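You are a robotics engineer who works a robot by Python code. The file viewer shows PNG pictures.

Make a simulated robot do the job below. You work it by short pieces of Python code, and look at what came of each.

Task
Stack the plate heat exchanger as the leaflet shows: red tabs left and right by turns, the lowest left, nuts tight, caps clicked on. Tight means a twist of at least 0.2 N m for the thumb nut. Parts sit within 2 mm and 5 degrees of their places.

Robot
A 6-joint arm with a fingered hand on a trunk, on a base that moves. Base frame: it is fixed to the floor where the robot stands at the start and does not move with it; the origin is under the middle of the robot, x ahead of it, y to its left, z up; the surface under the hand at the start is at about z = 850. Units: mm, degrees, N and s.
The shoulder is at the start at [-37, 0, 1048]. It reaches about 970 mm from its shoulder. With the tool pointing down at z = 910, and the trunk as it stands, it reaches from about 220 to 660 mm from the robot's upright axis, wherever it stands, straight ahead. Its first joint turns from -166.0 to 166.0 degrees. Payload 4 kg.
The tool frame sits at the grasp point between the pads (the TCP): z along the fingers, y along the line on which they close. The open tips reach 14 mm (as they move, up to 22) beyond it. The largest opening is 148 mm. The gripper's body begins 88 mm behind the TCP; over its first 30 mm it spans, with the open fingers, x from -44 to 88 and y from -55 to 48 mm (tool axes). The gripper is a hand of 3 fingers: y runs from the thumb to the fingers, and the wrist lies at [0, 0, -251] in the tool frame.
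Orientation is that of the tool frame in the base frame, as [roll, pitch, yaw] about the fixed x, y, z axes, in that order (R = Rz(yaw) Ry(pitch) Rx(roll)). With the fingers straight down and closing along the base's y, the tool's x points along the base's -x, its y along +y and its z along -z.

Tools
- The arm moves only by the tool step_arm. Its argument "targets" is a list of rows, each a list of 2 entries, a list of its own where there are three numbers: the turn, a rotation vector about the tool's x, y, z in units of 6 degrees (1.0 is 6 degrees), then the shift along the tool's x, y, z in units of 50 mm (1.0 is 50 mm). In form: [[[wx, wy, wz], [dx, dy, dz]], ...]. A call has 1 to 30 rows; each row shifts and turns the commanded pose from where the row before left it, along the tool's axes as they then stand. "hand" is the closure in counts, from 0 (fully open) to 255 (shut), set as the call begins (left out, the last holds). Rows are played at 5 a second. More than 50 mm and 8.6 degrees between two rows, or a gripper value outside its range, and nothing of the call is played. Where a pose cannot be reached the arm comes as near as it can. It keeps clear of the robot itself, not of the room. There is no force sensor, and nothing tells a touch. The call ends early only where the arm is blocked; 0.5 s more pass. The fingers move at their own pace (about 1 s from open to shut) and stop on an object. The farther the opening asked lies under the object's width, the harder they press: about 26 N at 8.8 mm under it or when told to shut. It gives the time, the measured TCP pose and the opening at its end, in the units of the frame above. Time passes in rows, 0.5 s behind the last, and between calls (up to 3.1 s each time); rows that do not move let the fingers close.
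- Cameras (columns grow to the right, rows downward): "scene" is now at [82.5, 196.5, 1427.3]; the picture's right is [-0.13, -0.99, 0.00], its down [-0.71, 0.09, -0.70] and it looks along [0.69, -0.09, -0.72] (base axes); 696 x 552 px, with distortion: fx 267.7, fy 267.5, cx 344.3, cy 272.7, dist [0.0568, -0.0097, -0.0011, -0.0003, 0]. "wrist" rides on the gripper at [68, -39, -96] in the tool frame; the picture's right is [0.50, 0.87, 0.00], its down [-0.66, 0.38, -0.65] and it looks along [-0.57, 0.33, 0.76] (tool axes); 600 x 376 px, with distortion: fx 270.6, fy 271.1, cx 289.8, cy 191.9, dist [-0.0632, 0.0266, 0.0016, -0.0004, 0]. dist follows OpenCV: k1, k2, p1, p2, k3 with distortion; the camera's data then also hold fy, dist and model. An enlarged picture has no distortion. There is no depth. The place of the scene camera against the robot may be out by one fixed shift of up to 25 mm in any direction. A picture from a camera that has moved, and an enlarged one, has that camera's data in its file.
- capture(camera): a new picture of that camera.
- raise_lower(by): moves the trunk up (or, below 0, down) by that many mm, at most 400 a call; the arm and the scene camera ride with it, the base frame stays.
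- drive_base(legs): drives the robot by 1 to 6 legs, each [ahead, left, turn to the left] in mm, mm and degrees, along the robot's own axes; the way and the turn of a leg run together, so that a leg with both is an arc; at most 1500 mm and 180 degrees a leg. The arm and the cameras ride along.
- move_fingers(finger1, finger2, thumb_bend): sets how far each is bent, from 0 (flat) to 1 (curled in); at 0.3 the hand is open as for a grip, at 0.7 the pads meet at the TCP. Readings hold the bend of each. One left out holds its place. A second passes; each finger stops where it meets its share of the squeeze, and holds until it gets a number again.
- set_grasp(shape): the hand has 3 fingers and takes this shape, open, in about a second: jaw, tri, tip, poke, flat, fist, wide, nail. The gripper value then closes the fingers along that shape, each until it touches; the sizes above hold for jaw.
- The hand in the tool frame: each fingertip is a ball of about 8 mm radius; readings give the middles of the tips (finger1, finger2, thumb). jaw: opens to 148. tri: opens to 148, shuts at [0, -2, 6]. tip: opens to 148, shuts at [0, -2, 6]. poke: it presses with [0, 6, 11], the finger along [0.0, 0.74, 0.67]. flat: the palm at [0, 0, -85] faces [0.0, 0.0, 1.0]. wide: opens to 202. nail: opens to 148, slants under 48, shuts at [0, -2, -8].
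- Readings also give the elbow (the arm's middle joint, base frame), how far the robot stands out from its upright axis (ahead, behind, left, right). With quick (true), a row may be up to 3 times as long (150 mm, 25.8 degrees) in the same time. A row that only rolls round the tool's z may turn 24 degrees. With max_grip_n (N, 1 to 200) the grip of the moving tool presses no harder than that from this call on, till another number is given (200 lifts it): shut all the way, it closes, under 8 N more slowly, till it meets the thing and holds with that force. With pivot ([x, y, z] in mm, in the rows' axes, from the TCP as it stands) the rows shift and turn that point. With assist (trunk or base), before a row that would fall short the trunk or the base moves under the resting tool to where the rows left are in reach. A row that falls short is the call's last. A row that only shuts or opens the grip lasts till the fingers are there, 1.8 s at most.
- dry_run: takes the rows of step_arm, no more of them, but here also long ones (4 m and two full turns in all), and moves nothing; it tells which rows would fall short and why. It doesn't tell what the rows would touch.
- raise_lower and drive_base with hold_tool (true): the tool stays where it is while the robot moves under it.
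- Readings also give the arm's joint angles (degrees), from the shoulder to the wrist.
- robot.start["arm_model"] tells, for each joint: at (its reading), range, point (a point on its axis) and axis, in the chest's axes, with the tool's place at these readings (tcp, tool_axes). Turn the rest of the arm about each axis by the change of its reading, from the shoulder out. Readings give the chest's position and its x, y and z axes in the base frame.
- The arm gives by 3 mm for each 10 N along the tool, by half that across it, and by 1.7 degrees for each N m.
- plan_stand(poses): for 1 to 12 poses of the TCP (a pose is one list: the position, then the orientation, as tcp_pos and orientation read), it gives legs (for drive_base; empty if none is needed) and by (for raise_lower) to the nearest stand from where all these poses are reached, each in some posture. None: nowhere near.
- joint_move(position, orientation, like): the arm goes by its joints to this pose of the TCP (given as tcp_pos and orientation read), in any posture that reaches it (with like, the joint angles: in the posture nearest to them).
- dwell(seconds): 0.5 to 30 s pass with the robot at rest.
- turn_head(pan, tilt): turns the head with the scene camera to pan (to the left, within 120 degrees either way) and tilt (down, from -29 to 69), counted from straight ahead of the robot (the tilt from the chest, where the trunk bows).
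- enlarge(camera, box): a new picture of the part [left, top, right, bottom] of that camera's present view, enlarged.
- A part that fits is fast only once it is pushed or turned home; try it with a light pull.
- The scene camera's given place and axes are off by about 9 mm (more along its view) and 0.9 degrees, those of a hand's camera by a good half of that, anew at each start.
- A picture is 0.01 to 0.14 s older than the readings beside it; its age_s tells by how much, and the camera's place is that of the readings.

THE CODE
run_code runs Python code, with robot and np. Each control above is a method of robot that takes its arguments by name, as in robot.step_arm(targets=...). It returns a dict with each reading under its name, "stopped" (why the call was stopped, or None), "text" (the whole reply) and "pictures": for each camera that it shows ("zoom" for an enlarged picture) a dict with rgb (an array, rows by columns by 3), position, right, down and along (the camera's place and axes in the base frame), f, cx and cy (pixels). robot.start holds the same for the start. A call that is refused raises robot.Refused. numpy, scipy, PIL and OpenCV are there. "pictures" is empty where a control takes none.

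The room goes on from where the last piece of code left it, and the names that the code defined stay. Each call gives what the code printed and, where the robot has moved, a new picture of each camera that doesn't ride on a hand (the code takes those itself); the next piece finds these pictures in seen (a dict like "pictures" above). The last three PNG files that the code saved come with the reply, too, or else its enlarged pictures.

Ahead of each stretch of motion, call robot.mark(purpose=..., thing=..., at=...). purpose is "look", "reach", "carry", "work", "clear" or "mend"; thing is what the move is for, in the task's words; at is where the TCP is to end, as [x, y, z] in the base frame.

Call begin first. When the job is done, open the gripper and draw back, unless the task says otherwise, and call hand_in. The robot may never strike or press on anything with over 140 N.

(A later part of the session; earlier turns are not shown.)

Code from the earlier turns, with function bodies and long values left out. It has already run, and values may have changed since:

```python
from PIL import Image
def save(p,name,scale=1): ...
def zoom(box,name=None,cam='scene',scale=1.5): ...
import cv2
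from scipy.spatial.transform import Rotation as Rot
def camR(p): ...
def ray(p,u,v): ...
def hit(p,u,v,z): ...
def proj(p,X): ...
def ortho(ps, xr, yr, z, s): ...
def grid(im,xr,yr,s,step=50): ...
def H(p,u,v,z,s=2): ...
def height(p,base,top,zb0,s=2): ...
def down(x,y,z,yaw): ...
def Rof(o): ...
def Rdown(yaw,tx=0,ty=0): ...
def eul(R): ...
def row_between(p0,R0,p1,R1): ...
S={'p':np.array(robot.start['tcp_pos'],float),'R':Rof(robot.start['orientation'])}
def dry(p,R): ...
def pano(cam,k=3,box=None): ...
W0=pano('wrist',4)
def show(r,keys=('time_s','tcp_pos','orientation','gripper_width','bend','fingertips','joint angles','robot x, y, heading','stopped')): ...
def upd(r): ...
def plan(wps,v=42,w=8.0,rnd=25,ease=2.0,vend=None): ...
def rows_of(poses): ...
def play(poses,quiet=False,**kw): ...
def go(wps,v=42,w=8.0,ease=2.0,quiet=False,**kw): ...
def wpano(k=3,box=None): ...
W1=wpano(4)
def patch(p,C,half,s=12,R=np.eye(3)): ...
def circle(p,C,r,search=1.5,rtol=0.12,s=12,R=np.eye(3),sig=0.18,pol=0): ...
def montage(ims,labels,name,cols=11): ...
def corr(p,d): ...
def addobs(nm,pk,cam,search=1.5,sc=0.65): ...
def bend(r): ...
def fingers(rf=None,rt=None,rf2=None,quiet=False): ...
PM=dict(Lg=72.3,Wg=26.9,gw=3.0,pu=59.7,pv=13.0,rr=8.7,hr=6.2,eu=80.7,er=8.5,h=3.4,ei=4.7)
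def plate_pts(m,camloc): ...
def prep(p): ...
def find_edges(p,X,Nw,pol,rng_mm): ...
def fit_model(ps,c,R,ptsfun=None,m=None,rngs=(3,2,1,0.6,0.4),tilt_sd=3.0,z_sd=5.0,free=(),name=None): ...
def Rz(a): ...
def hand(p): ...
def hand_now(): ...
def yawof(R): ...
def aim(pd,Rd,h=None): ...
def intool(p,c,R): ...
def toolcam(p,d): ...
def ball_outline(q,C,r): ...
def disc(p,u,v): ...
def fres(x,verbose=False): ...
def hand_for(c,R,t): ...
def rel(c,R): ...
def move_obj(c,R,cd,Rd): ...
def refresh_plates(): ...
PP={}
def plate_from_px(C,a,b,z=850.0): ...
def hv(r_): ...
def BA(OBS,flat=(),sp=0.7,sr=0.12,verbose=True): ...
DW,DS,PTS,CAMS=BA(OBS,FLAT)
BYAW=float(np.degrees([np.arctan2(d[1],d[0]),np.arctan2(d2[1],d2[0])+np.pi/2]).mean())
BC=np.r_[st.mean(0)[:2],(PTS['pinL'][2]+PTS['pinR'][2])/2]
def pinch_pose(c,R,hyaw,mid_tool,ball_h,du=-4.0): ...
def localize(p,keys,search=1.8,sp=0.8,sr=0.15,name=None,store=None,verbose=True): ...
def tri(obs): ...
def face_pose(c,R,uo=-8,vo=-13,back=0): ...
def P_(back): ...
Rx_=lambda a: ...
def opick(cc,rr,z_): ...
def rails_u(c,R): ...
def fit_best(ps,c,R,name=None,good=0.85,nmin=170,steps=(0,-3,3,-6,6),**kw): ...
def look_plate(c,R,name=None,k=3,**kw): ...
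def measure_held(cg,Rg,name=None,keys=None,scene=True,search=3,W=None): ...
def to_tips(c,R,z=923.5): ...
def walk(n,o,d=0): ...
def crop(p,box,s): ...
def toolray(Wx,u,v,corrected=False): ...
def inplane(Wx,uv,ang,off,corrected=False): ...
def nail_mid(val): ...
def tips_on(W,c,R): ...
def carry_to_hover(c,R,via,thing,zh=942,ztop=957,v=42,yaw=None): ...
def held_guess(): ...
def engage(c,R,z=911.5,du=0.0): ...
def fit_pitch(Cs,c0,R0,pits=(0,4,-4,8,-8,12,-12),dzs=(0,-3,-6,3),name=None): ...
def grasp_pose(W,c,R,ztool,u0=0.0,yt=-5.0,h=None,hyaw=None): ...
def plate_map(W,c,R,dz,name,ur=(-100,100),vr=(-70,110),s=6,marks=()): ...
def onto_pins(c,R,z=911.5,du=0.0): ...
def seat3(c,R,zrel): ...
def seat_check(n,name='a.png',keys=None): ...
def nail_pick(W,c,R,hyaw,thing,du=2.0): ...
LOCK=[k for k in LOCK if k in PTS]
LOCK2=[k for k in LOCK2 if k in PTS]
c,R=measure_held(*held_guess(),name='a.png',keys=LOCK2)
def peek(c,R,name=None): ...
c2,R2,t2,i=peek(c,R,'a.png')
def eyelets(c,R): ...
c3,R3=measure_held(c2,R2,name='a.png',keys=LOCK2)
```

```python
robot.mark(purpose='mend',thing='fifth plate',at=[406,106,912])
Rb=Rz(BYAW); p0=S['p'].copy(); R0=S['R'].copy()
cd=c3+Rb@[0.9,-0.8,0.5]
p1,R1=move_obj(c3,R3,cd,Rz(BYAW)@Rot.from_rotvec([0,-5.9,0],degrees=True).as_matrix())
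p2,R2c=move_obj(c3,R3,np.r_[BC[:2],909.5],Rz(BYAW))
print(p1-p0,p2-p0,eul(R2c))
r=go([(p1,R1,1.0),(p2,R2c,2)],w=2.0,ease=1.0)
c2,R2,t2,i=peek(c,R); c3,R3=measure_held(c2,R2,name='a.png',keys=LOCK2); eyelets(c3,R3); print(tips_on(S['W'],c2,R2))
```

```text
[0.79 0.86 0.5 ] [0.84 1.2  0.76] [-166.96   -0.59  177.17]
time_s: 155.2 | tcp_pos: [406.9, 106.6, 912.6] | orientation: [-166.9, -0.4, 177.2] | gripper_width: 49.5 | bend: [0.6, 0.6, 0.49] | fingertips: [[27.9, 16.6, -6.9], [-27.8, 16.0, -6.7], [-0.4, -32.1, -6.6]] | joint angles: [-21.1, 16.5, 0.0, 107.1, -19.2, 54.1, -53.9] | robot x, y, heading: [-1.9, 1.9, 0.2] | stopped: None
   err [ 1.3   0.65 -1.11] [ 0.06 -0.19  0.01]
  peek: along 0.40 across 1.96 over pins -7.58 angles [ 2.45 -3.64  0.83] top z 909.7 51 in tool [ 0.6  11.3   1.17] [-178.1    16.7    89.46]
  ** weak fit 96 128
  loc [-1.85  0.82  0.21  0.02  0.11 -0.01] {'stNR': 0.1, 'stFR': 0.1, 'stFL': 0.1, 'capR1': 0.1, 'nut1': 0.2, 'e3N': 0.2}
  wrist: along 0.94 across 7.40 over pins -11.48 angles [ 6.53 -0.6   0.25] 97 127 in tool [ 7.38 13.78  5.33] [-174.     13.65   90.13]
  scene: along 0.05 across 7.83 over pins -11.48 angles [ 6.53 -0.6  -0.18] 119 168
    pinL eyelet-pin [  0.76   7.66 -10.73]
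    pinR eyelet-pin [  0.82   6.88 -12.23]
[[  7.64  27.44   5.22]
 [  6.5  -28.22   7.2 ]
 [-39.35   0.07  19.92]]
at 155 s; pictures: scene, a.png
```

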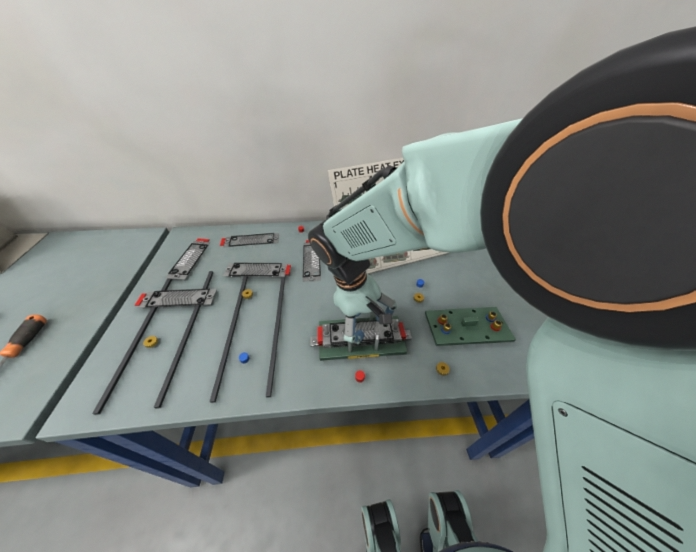

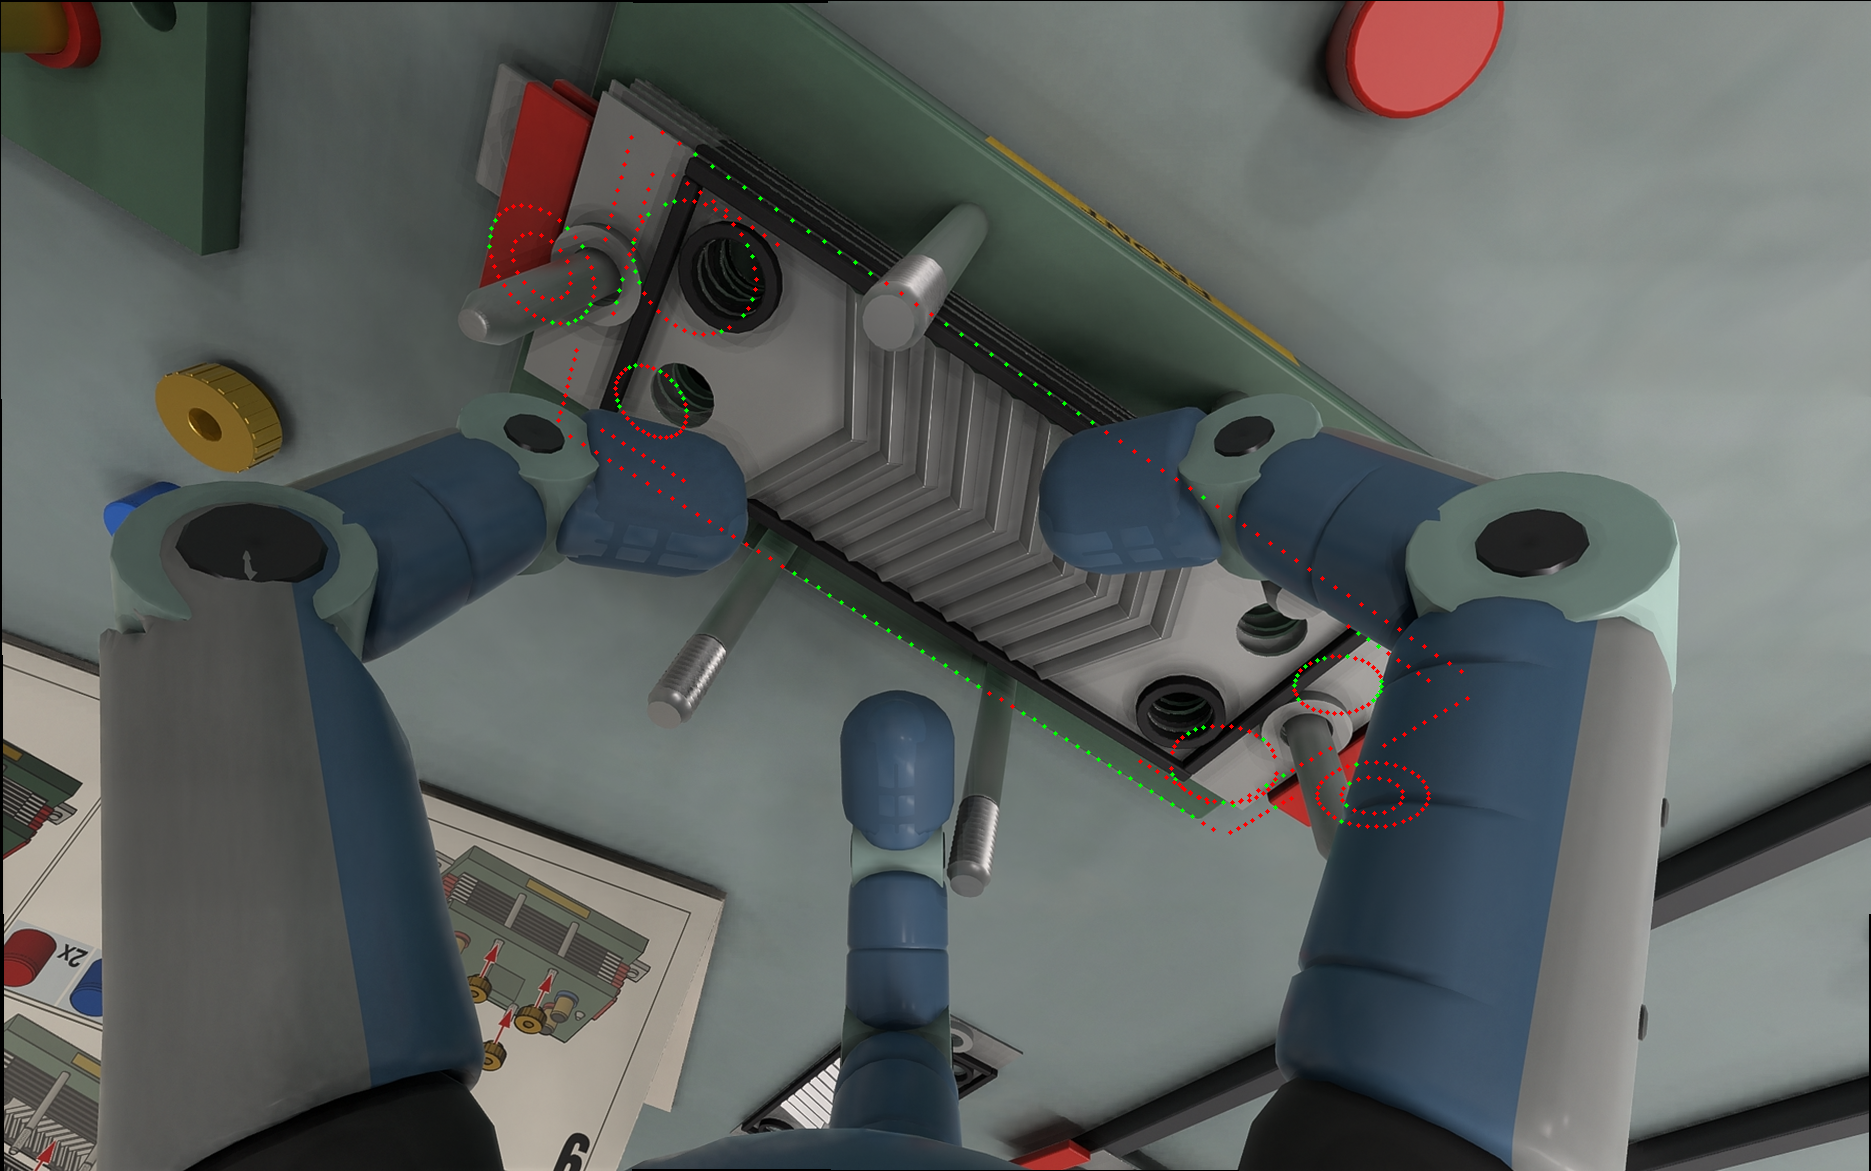

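```python
def seat_check(n,name='a.png',keys=None):
    Wq=wpano(3); zs=864+3.9*n; C=localize(corr(Wq,DW),keys or LOCK,search=3.5,sp=1.5,sr=0.2)
    c2,R2,i=fit_pitch([C],np.r_[BC[:2],zs],Rz(BYAW),pits=(0,4,-4),dzs=(0,3,-3,6),name=name); print('  seat',n,rel(c2,R2),'top %.1f want %.1f'%(c2[2],zs),i['inl'],i['n'])
    return abs(c2[2]-zs)<2 and i['inl']>200 and abs(eul(Rz(BYAW).T@R2)[1])<1
print(seat_check(5,None,LOCK2))
F=corr(pano('scene',2,[0,330,696,552]),DS); im=F['rgb'].copy()
im=np.clip(255*(im/255.)**0.7,0,255).astype(np.uint8)
for x in range(-100,701,100):
    for y in range(-400,1101,100):
        u,v=proj(F,[x,y,0]); 
        if 0<u<im.shape[1] and 0<v<im.shape[0]:
            cv2.drawMarker(im,(int(u),int(v)),(255,0,0),cv2.MARKER_CROSS,8,1)
            if x%200==0 and y%200==0: cv2.putText(im,f'{x},{y}',(int(u)+3,int(v)-3),0,0.4,(255,0,0),1)
Image.fromarray(im).save('a.png'); print(im.shape); print(S['r']['text'])
```

```text
loc [-1.85  0.82  0.21  0.02  0.11 -0.01] {'stNR': 0.1, 'stFR': 0.1, 'stFL': 0.1, 'capR1': 0.1, 'nut1': 0.2, 'e3N': 0.2}
  seat 5 along 0.14 across -0.27 over pins -33.67 angles [ 0.   -0.15  0.09] top 883.6 want 883.5 338 344
True
(536, 1324, 3)
time_s: 155.2
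tcp_pos: [406.9, 106.6, 912.6]
orientation: [-166.9, -0.4, 177.2]
gripper_width: 49.5
shape: nail
bend: [0.6, 0.6, 0.49]
fingertips: [[27.9, 16.6, -6.9], [-27.8, 16.0, -6.7], [-0.4, -32.1, -6.6]]
joint angles: [-21.1, 16.5, 0.0, 107.1, -19.2, 54.1, -53.9]
elbow: [154.6, 51.7, 1368.3]
joints allow a turn about the tool's z of: [220.0, -110.0]
trunk travel left (down, up): [-200.0, 117.0]
robot x, y, heading: [-1.9, 1.9, 0.2]
stands out: [483.0, 309.0, 344.0, 260.0]
chest position: [-67.0, -0.5, 1053.1]
chest axes: [[0.9838, 0.0, -0.1791], [0.0, 1.0, 0.0], [0.1791, 0.0, 0.9838]]
head pan, tilt: [-7.3, 45.7]
at 155 s; pictures: a.png
```

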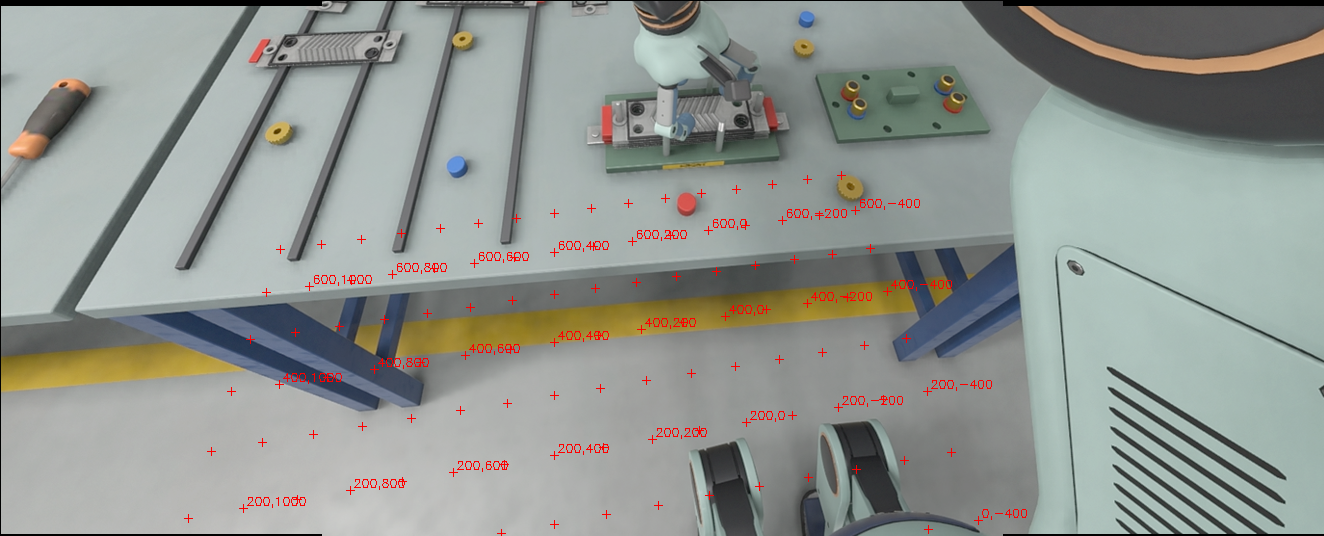

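```python
def dry_to(p,Rr):
    return robot.dry_run(targets=rows_of([(np.array(p,float),Rr)]))['text']
for x in(660,680,700,720,740,770):
    print(x,dry_to([x,0,860],Rdown(177,6)).split('\nfingertips')[0].replace('\n',' | '))
print(robot.start['arm_model'])
for nm,P in dict(I=[[835,400,857,-174,0,178]],J=[[745,600,862,-174,0,80]],cap=[[860,252,860,180,0,87]],H=[[685,222,857,-174,0,87]]).items():
    print(nm,robot.plan_stand(poses=P)['text'])
save(W0,'a.png',0.5); save(W1,'b.png',0.5)
```

```text
660 every row is in reach
680 every row is in reach
700 would fall short: row 1 (row 1: the arm is stretched; short by 20.0 mm and 0.0 degrees; the last pose is in reach with the trunk moved by 100.0 mm; with assist the robot looks for a place from which the rows are in reach)
720 would fall short: row 1 (row 1: the arm is stretched; short by 42.0 mm and 1.0 degrees; no clear posture reaches the last pose from here; it does with the base 100.0 mm ahead and 0.0 to the left; it does with the tool turned by [20.0, -22.0, 2.0] degrees about the base axes; with assist the robot looks for a place from which the rows are in reach)
740 would fall short: row 1 (row 1: the arm is stretched; short by 64.0 mm and 1.0 degrees; no clear posture reaches the last pose from here; it does with the base 200.0 mm ahead and 0.0 to the left; it does with the tool turned by [-2.0, -30.0, 3.0] degrees about the base axes; with assist the robot looks for a place from which the rows are in reach)
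770 would fall short: row 1 (row 1: the arm is stretched; short by 96.0 mm and 2.0 degrees; no clear posture reaches the last pose from here; it does with the base 200.0 mm ahead and 0.0 to the left; with assist the robot looks for a place from which the rows are in reach)
{'at': [20.39, -2.43, 0.0, 95.32, 3.66, 77.45, -110.89], 'range': [[-164.0, 164.0], [-84.0, 118.0], [0.0, 0.0], [2.0, 147.0], [-164.0, 164.0], [-115.0, 115.0], [-172.0, 172.0]], 'point': [[30.0, 0.0, -167.5], [30.0, 0.0, 0.0], [25.5, 1.7, 112.2], [50.7, -7.7, 375.7], [156.0, -46.9, 408.1], [376.0, -128.7, 396.2], [388.6, -128.7, 327.4]], 'axis': [[0.0, 0.0, -1.0], [0.3485, 0.9373, 0.0], [0.0, 0.0, 0.0], [0.3485, 0.9373, 0.0], [0.9361, -0.348, -0.0503], [0.3508, 0.9343, 0.0638], [0.1792, -0.0001, -0.9838]], 'slides': [False, False, False, False, False, False, False], 'tcp': [421.0, -128.7, 149.6], 'tool_axes': [[-0.9838, 0.0, -0.1792], [0.0, 1.0, -0.0001], [0.1792, -0.0001, -0.9838]]}
I legs: [[300.0, 375.0, 0.0]]
by: -100.0
J legs: [[300.0, 375.0, 0.0]]
by: -100.0
cap legs: [[300.0, 225.0, 0.0]]
by: -100.0
H legs: [[225.0, 75.0, 0.0]]
by: -100.0
at 155 s; pictures: scene, a.png, b.png
```

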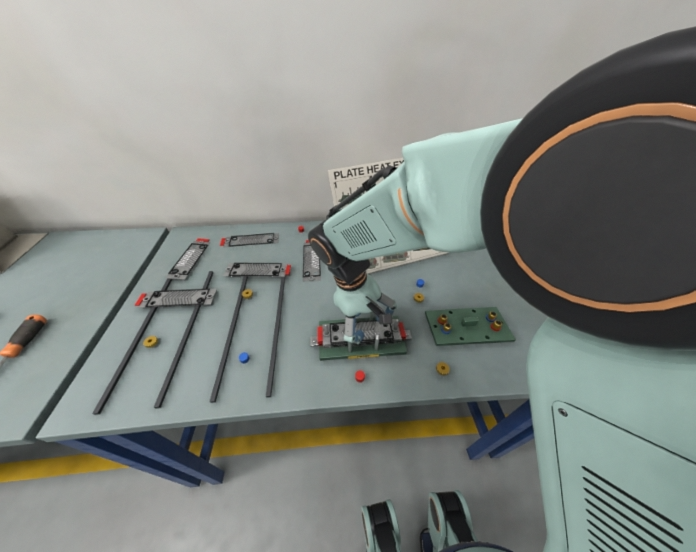

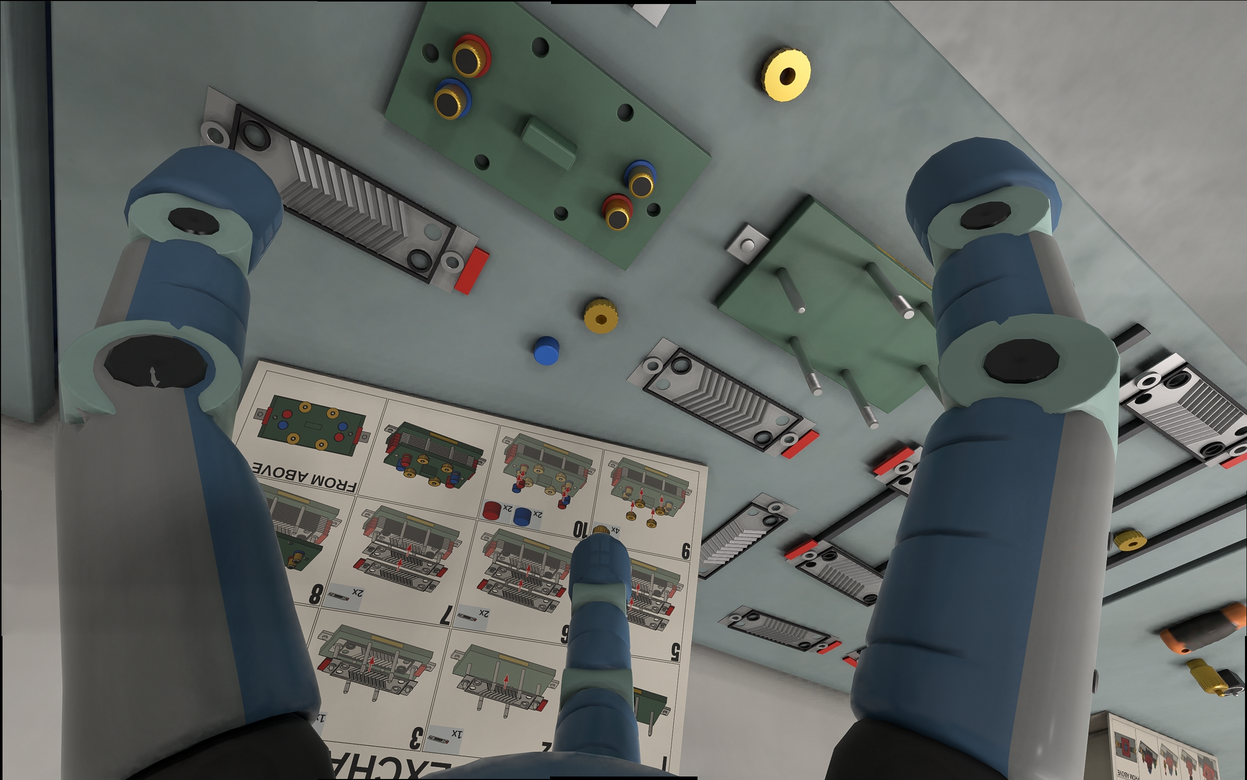

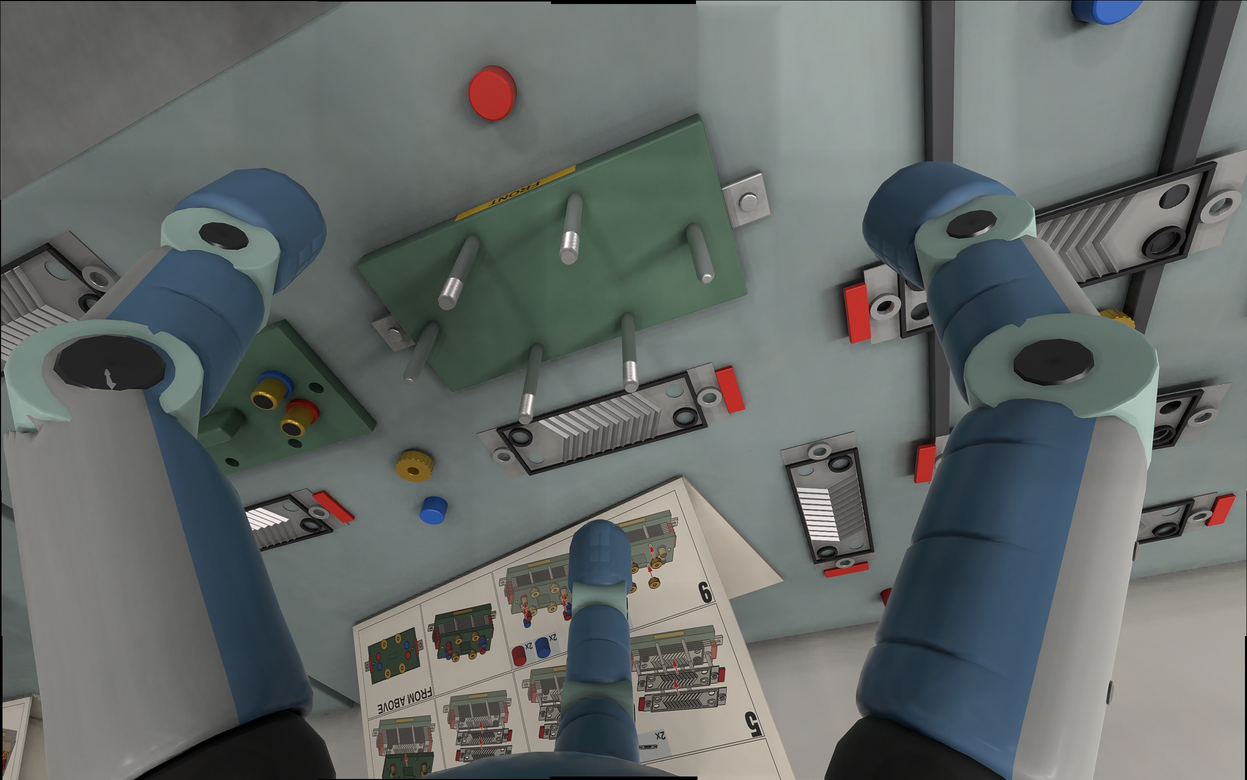

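```python
Z=corr(zoom([400,440,640,552]),DS); Z2=dict(Z); Z2['rgb']=np.clip(255*(Z['rgb']/255.)**0.7,0,255).astype(np.uint8); save(Z2,'a.png',2)
print(Z['rgb'].shape)
for px in[(90,308),(400,290),(700,270),(1000,243)]: print('edge',hit(F,*px,850))
for zz_ in(800,850,900): print(zz_,[hit(F,*px,zz_)[:2].round() for px in[(850,527),(875,516),(905,512),(945,518),(978,535)]])
```

```text
(549, 696, 3)
edge [293.11 725.95 850.  ]
edge [269.25 428.93 850.  ]
edge [247.81 132.   850.  ]
edge [ 232.02 -180.22  850.  ]
800 [array([50., 41.]), array([54., 18.]), array([53., -8.]), array([ 45., -40.]), array([ 32., -61.])]
850 [array([52., 53.]), array([55., 32.]), array([54.,  8.]), array([ 47., -21.]), array([ 35., -41.])]
900 [array([54., 65.]), array([57., 46.]), array([56., 24.]), array([49., -2.]), array([ 38., -21.])]
at 155 s; pictures: a.png
```

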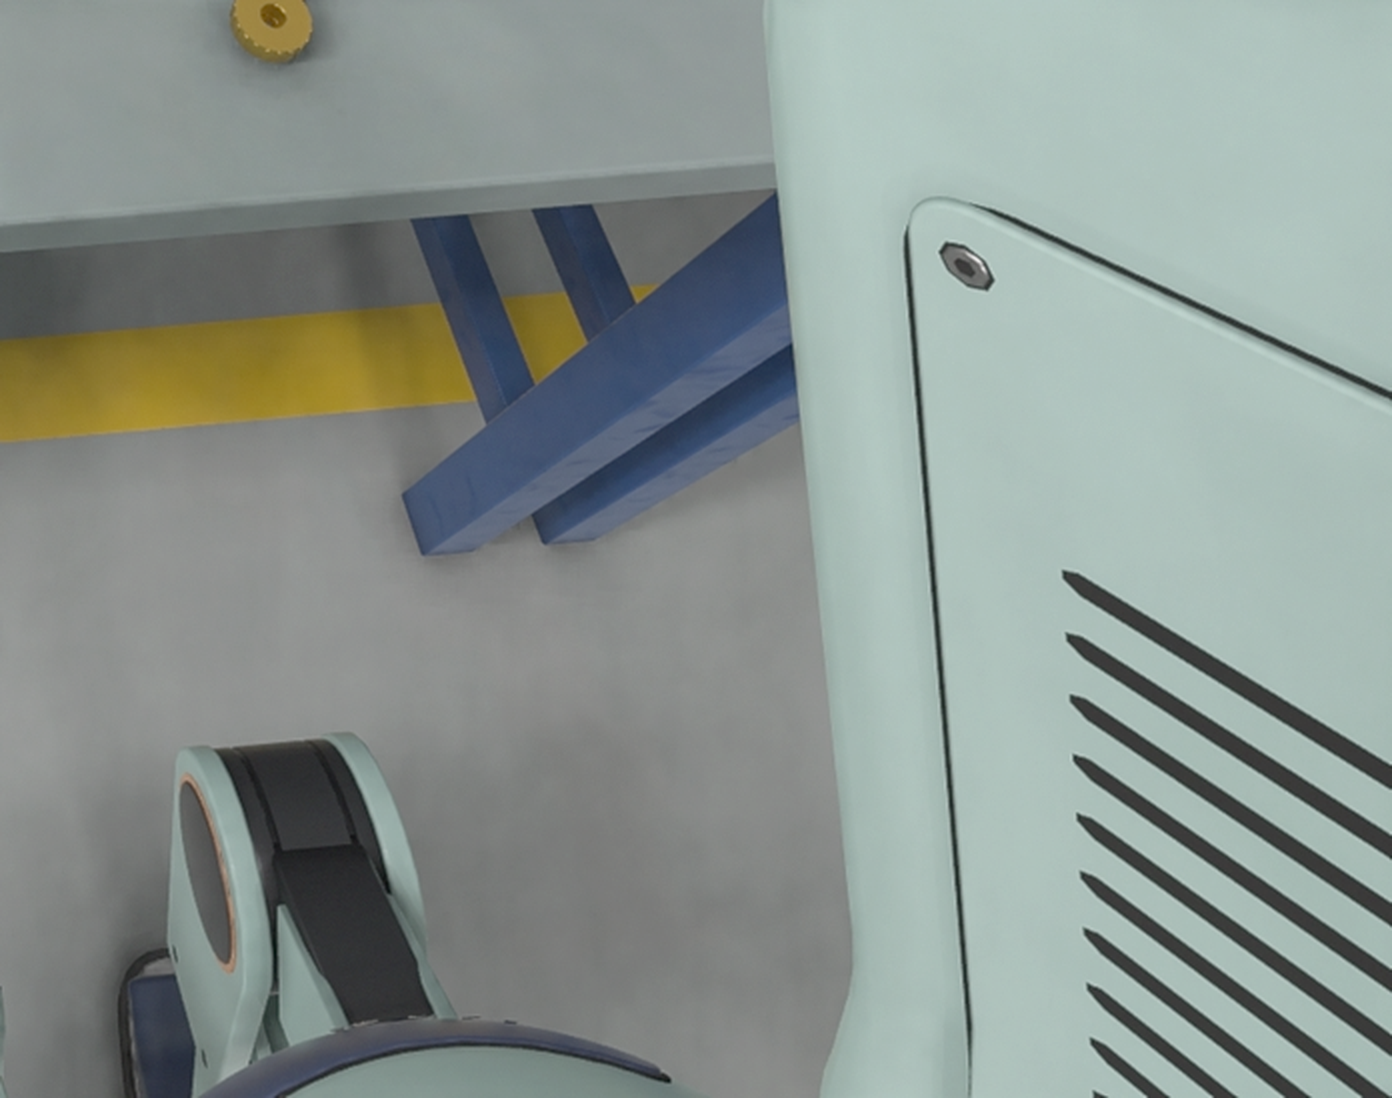

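```python
robot.mark(purpose='clear',thing='fifth plate',at=[407,106,975])
p0=S['p'].copy()
r=go([(np.r_[p0[:2],945],S['R'],25),(np.r_[p0[:2],975],Rdown(165),30)],ease=1.2,max_grip_n=200)
robot.mark(purpose='reach',thing='sixth plate',at=[682,388,866])
r=robot.drive_base(legs=[[168,328,0]]); print(r['text']); upd(r)
S['p'],S['R']=S['mp'].copy(),S['mR'].copy()
```

```text
time_s: 156.5 | tcp_pos: [405.2, 106.1, 975.9] | orientation: [180.0, 0.1, 165.2] | gripper_width: 49.5 | bend: [0.6, 0.6, 0.49] | fingertips: [[27.9, 16.6, -6.9], [-27.8, 16.0, -6.7], [-0.4, -32.1, -6.6]] | joint angles: [-14.9, 7.7, 0.0, 107.3, -3.3, 55.1, -58.6] | robot x, y, heading: [-1.9, 1.9, 0.2] | stopped: None
   err [-0.4   0.15  0.9 ] [-0.  -0.1 -0.2]
time_s: 160.1
tcp_pos: [574.4, 435.2, 975.3]
orientation: [-179.9, 0.1, 165.1]
gripper_width: 49.5
shape: nail
bend: [0.6, 0.6, 0.49]
fingertips: [[27.9, 16.6, -6.9], [-27.8, 16.0, -6.7], [-0.4, -32.1, -6.6]]
joint angles: [-14.9, 7.8, 0.0, 107.2, -3.4, 55.1, -58.6]
elbow: [281.3, 350.1, 1391.4]
trunk travel left (down, up): [-199.0, 117.0]
robot x, y, heading: [169.9, 329.5, -0.1]
stands out: [485.0, 309.0, 344.0, 260.0]
chest position: [102.3, 329.1, 1053.5]
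chest axes: [[0.9839, -0.0028, -0.1787], [0.003, 1.0, 0.0004], [0.1787, -0.0009, 0.9839]]
head pan, tilt: [-7.3, 45.7]
at 160 s; pictures: scene
```

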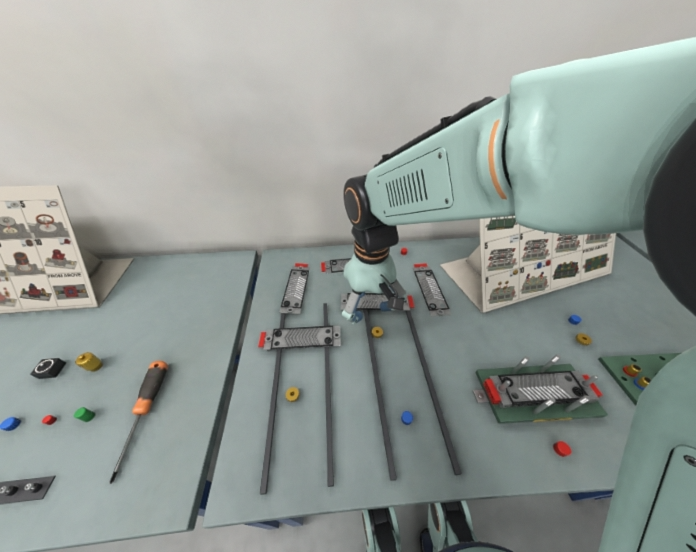

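```python
S1=pano('scene',5,[230,235,640,480]); C1=corr(S1,DS)
keys=['stNL','stNR','stFL','stFR','pinL','pinR','lugL','capR1','nut1','capB1','capB2','e3N','e3F']
C1l=localize(C1,keys,search=6,sp=5,sr=0.5,name='c.png')
im=S1['rgb'].copy()
for k in PTS:
    u,v=proj(C1l,PTS[k]); cv2.drawMarker(im,(int(u),int(v)),(0,255,0),cv2.MARKER_CROSS,8,1)
Image.fromarray(im).save('a.png')
for k in 'FGHIJ':
    c0,R0=PP[k]; c1,R1,i=fit_best([C1l],c0,R0,nmin=120,z_sd=0.5,tilt_sd=1 if k!='J' else 5); print(k,c0,eul(R0),'->',c1,eul(R1),i['inl'],i['n'])
Wd=wpano(3); save(Wd,'b.png',0.7)
```

```text
loc [-0.5   0.77  0.78  0.01  0.04 -0.04] {'stNL': 16.7, 'stNR': 15.9, 'stFL': 14.9, 'stFR': 14.0, 'pinL': 0.9, 'pinR': 0.7, 'lugL': 1.2, 'capR1': 0.5, 'nut1': 0.3, 'capB1': 0.2, 'capB2': 0.5, 'e3N': 0.3, 'e3F': 0.2}
F [675.64 388.61 862.46] [  0.     0.   -98.69] -> [675.51 388.88 862.53] [ -0.66   0.05 -98.59] 189 216
G [593.73 581.24 862.46] [ 0.    0.   85.19] -> [593.61 581.24 862.3 ] [ 0.3  -0.06 85.25] 451 460
H [704.07 222.11 853.46] [ 0.    0.   -2.59] -> [703.92 222.39 853.43] [-0.39 -0.04 -2.59] 407 428
I [835.39 418.84 853.46] [ 0.    0.   89.29] -> [835.83 419.01 853.53] [ 0.02  0.62 89.32] 239 277
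J [759.64 597.78 857.96] [ 0.    0.   -9.56] -> [758.67 597.57 858.11] [  3.91   2.19 -10.36] 445 453
at 160 s; pictures: c.png, a.png, b.png
```

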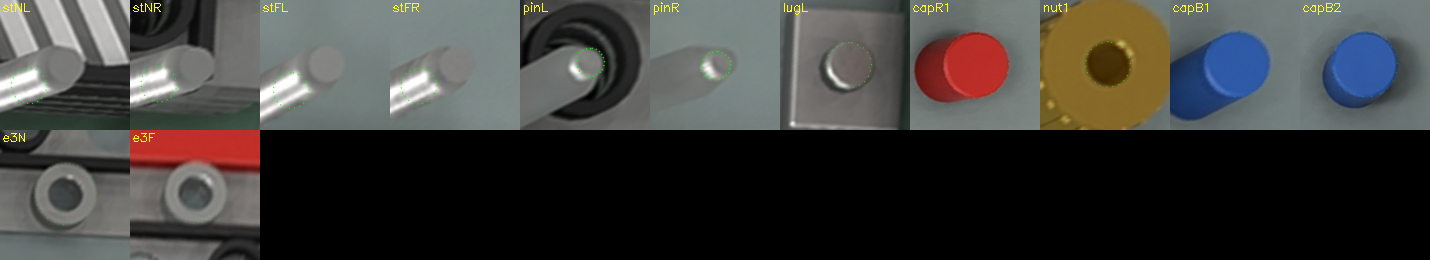

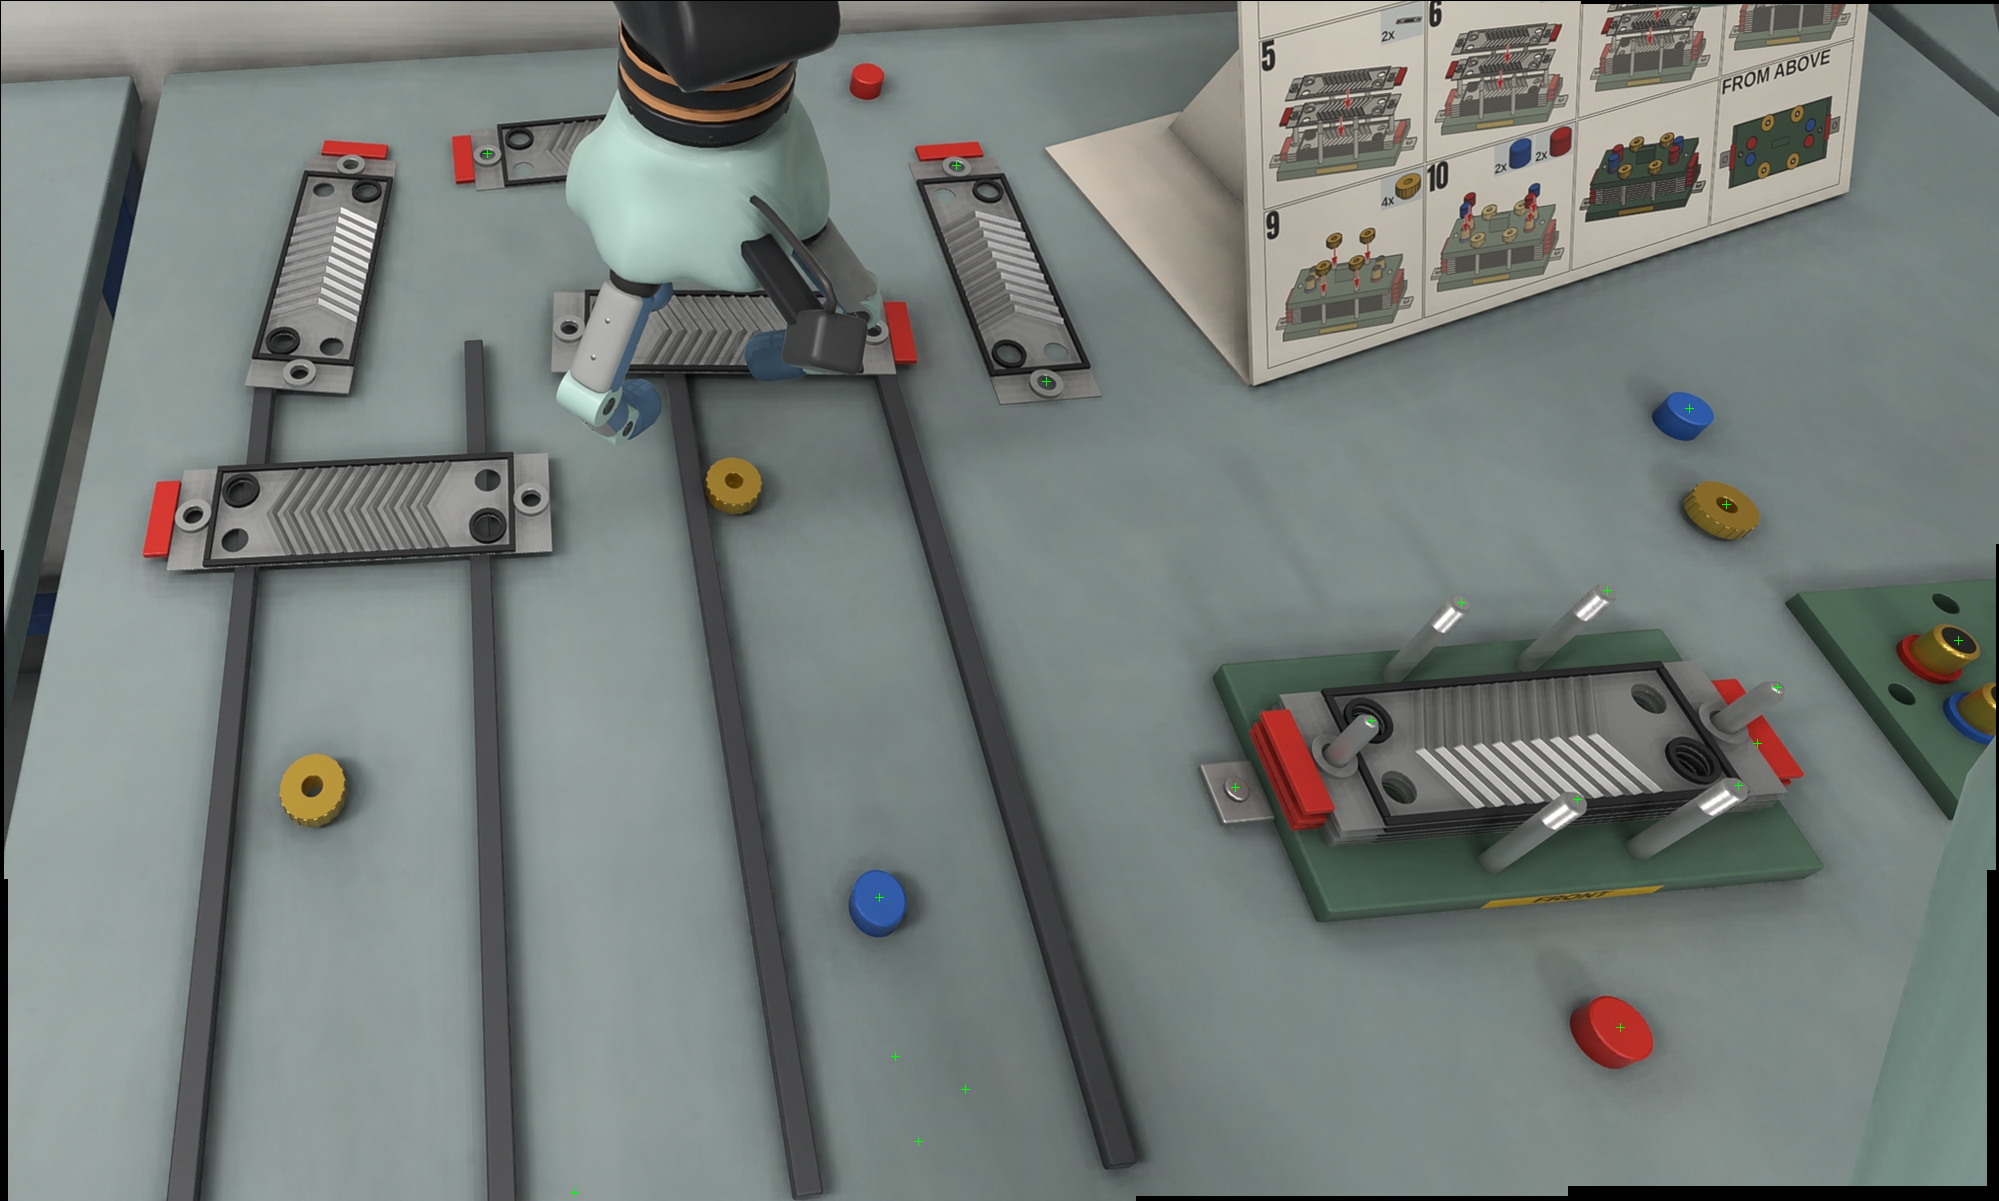

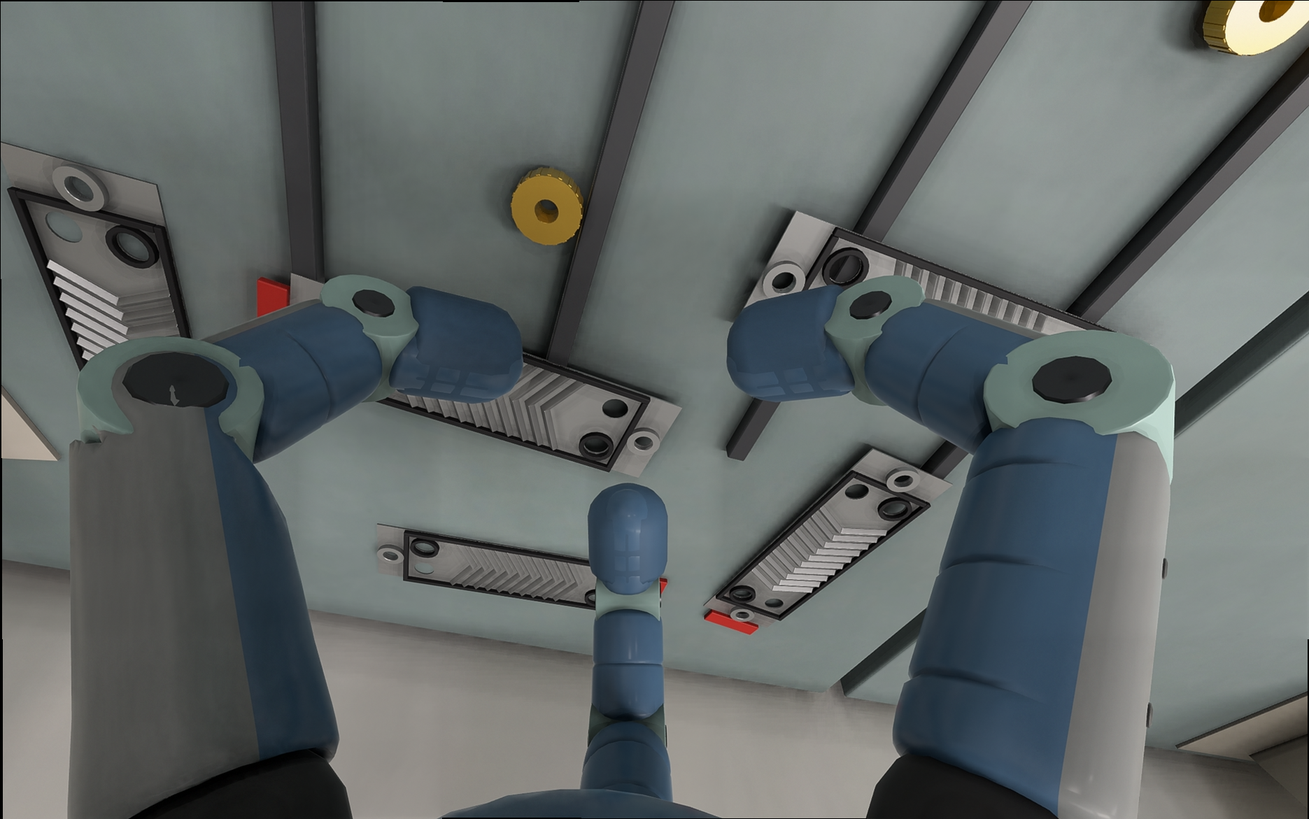

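```python
for k in 'FGHIJ':
    c0,R0=PP[k]; c1,R1,i=fit_best([C1l],c0,R0,nmin=120,z_sd=0.5,tilt_sd=1 if k!='J' else 5); PP[k]=(c1,R1 if k=='J' else Rz(yawof(R1)))
for k in('eAR','hAL','hAR','rAR','e5L'): PTS.pop(k,None)
SKEYS=['lugL','capR1','nut1','capB1','capB2','nzLF']
cF,RF=PP['F']; print(rails_u(cF,RF))
pg,Rg=grasp_pose(None,cF,RF,4.0,u0=2,yt=-6,h=hand_now()); print(pg,eul(Rg))
ps=plan([(pg+[-15,6,62],Rg@Rz(-12)),(pg+[0,0,32],Rg,25)],ease=2.0)
d=robot.dry_run(targets=rows_of(ps))['text']; print(len(ps),d); assert 'every row' in d
r=play(ps,hand=hv(64))
W,c,R,t=look_plate(cF,RF,'a.png'); T=tips_on(W,c,R); print(T)
plate_map(W,c,R,-3.9,'b.png',vr=(-90,70),marks=[(a,b,8) for a,b,_ in T])
```

```text
[[-235.9, -242.3], [-127.3, -133.9], [-23.1, -29.7], [86.6, 80.1]]
[680.82 388.29 866.51] [179.99   0.02  81.42]
13 every row is in reach
fingertips at the last pose, as now bent (base frame): [[702.0, 413.0, 905.0], [693.0, 358.0, 905.0], [650.0, 392.0, 905.0]]
time_s: 163.0 | tcp_pos: [681.0, 387.5, 897.2] | orientation: [-179.6, -0.1, 81.4] | gripper_width: 110.6 | bend: [0.4, 0.4, 0.4] | fingertips: [[54.6, 30.8, 6.6], [-55.2, 30.8, 5.7], [0.0, -64.2, 5.3]] | joint angles: [-6.6, 26.4, 0.0, 90.2, -1.4, 53.4, 15.6] | robot x, y, heading: [170.0, 329.8, -0.1] | stopped: None
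   err [ 0.18 -0.79 -1.31] [0.41 0.12 0.02]
  plate [675.97 388.83 862.01] [ -0.06  -0.16 -98.73] 382 394 in tool [ 0.27 -5.67 35.61] [-179.83    0.03 -179.79] hand-cmd [ 0.86 -0.5  -0.91]
[[-54.45  36.35  28.93]
 [ 55.35  36.76  29.78]
 [  0.5  -58.44  30.48]]
at 163 s; pictures: scene, a.png, b.png
```

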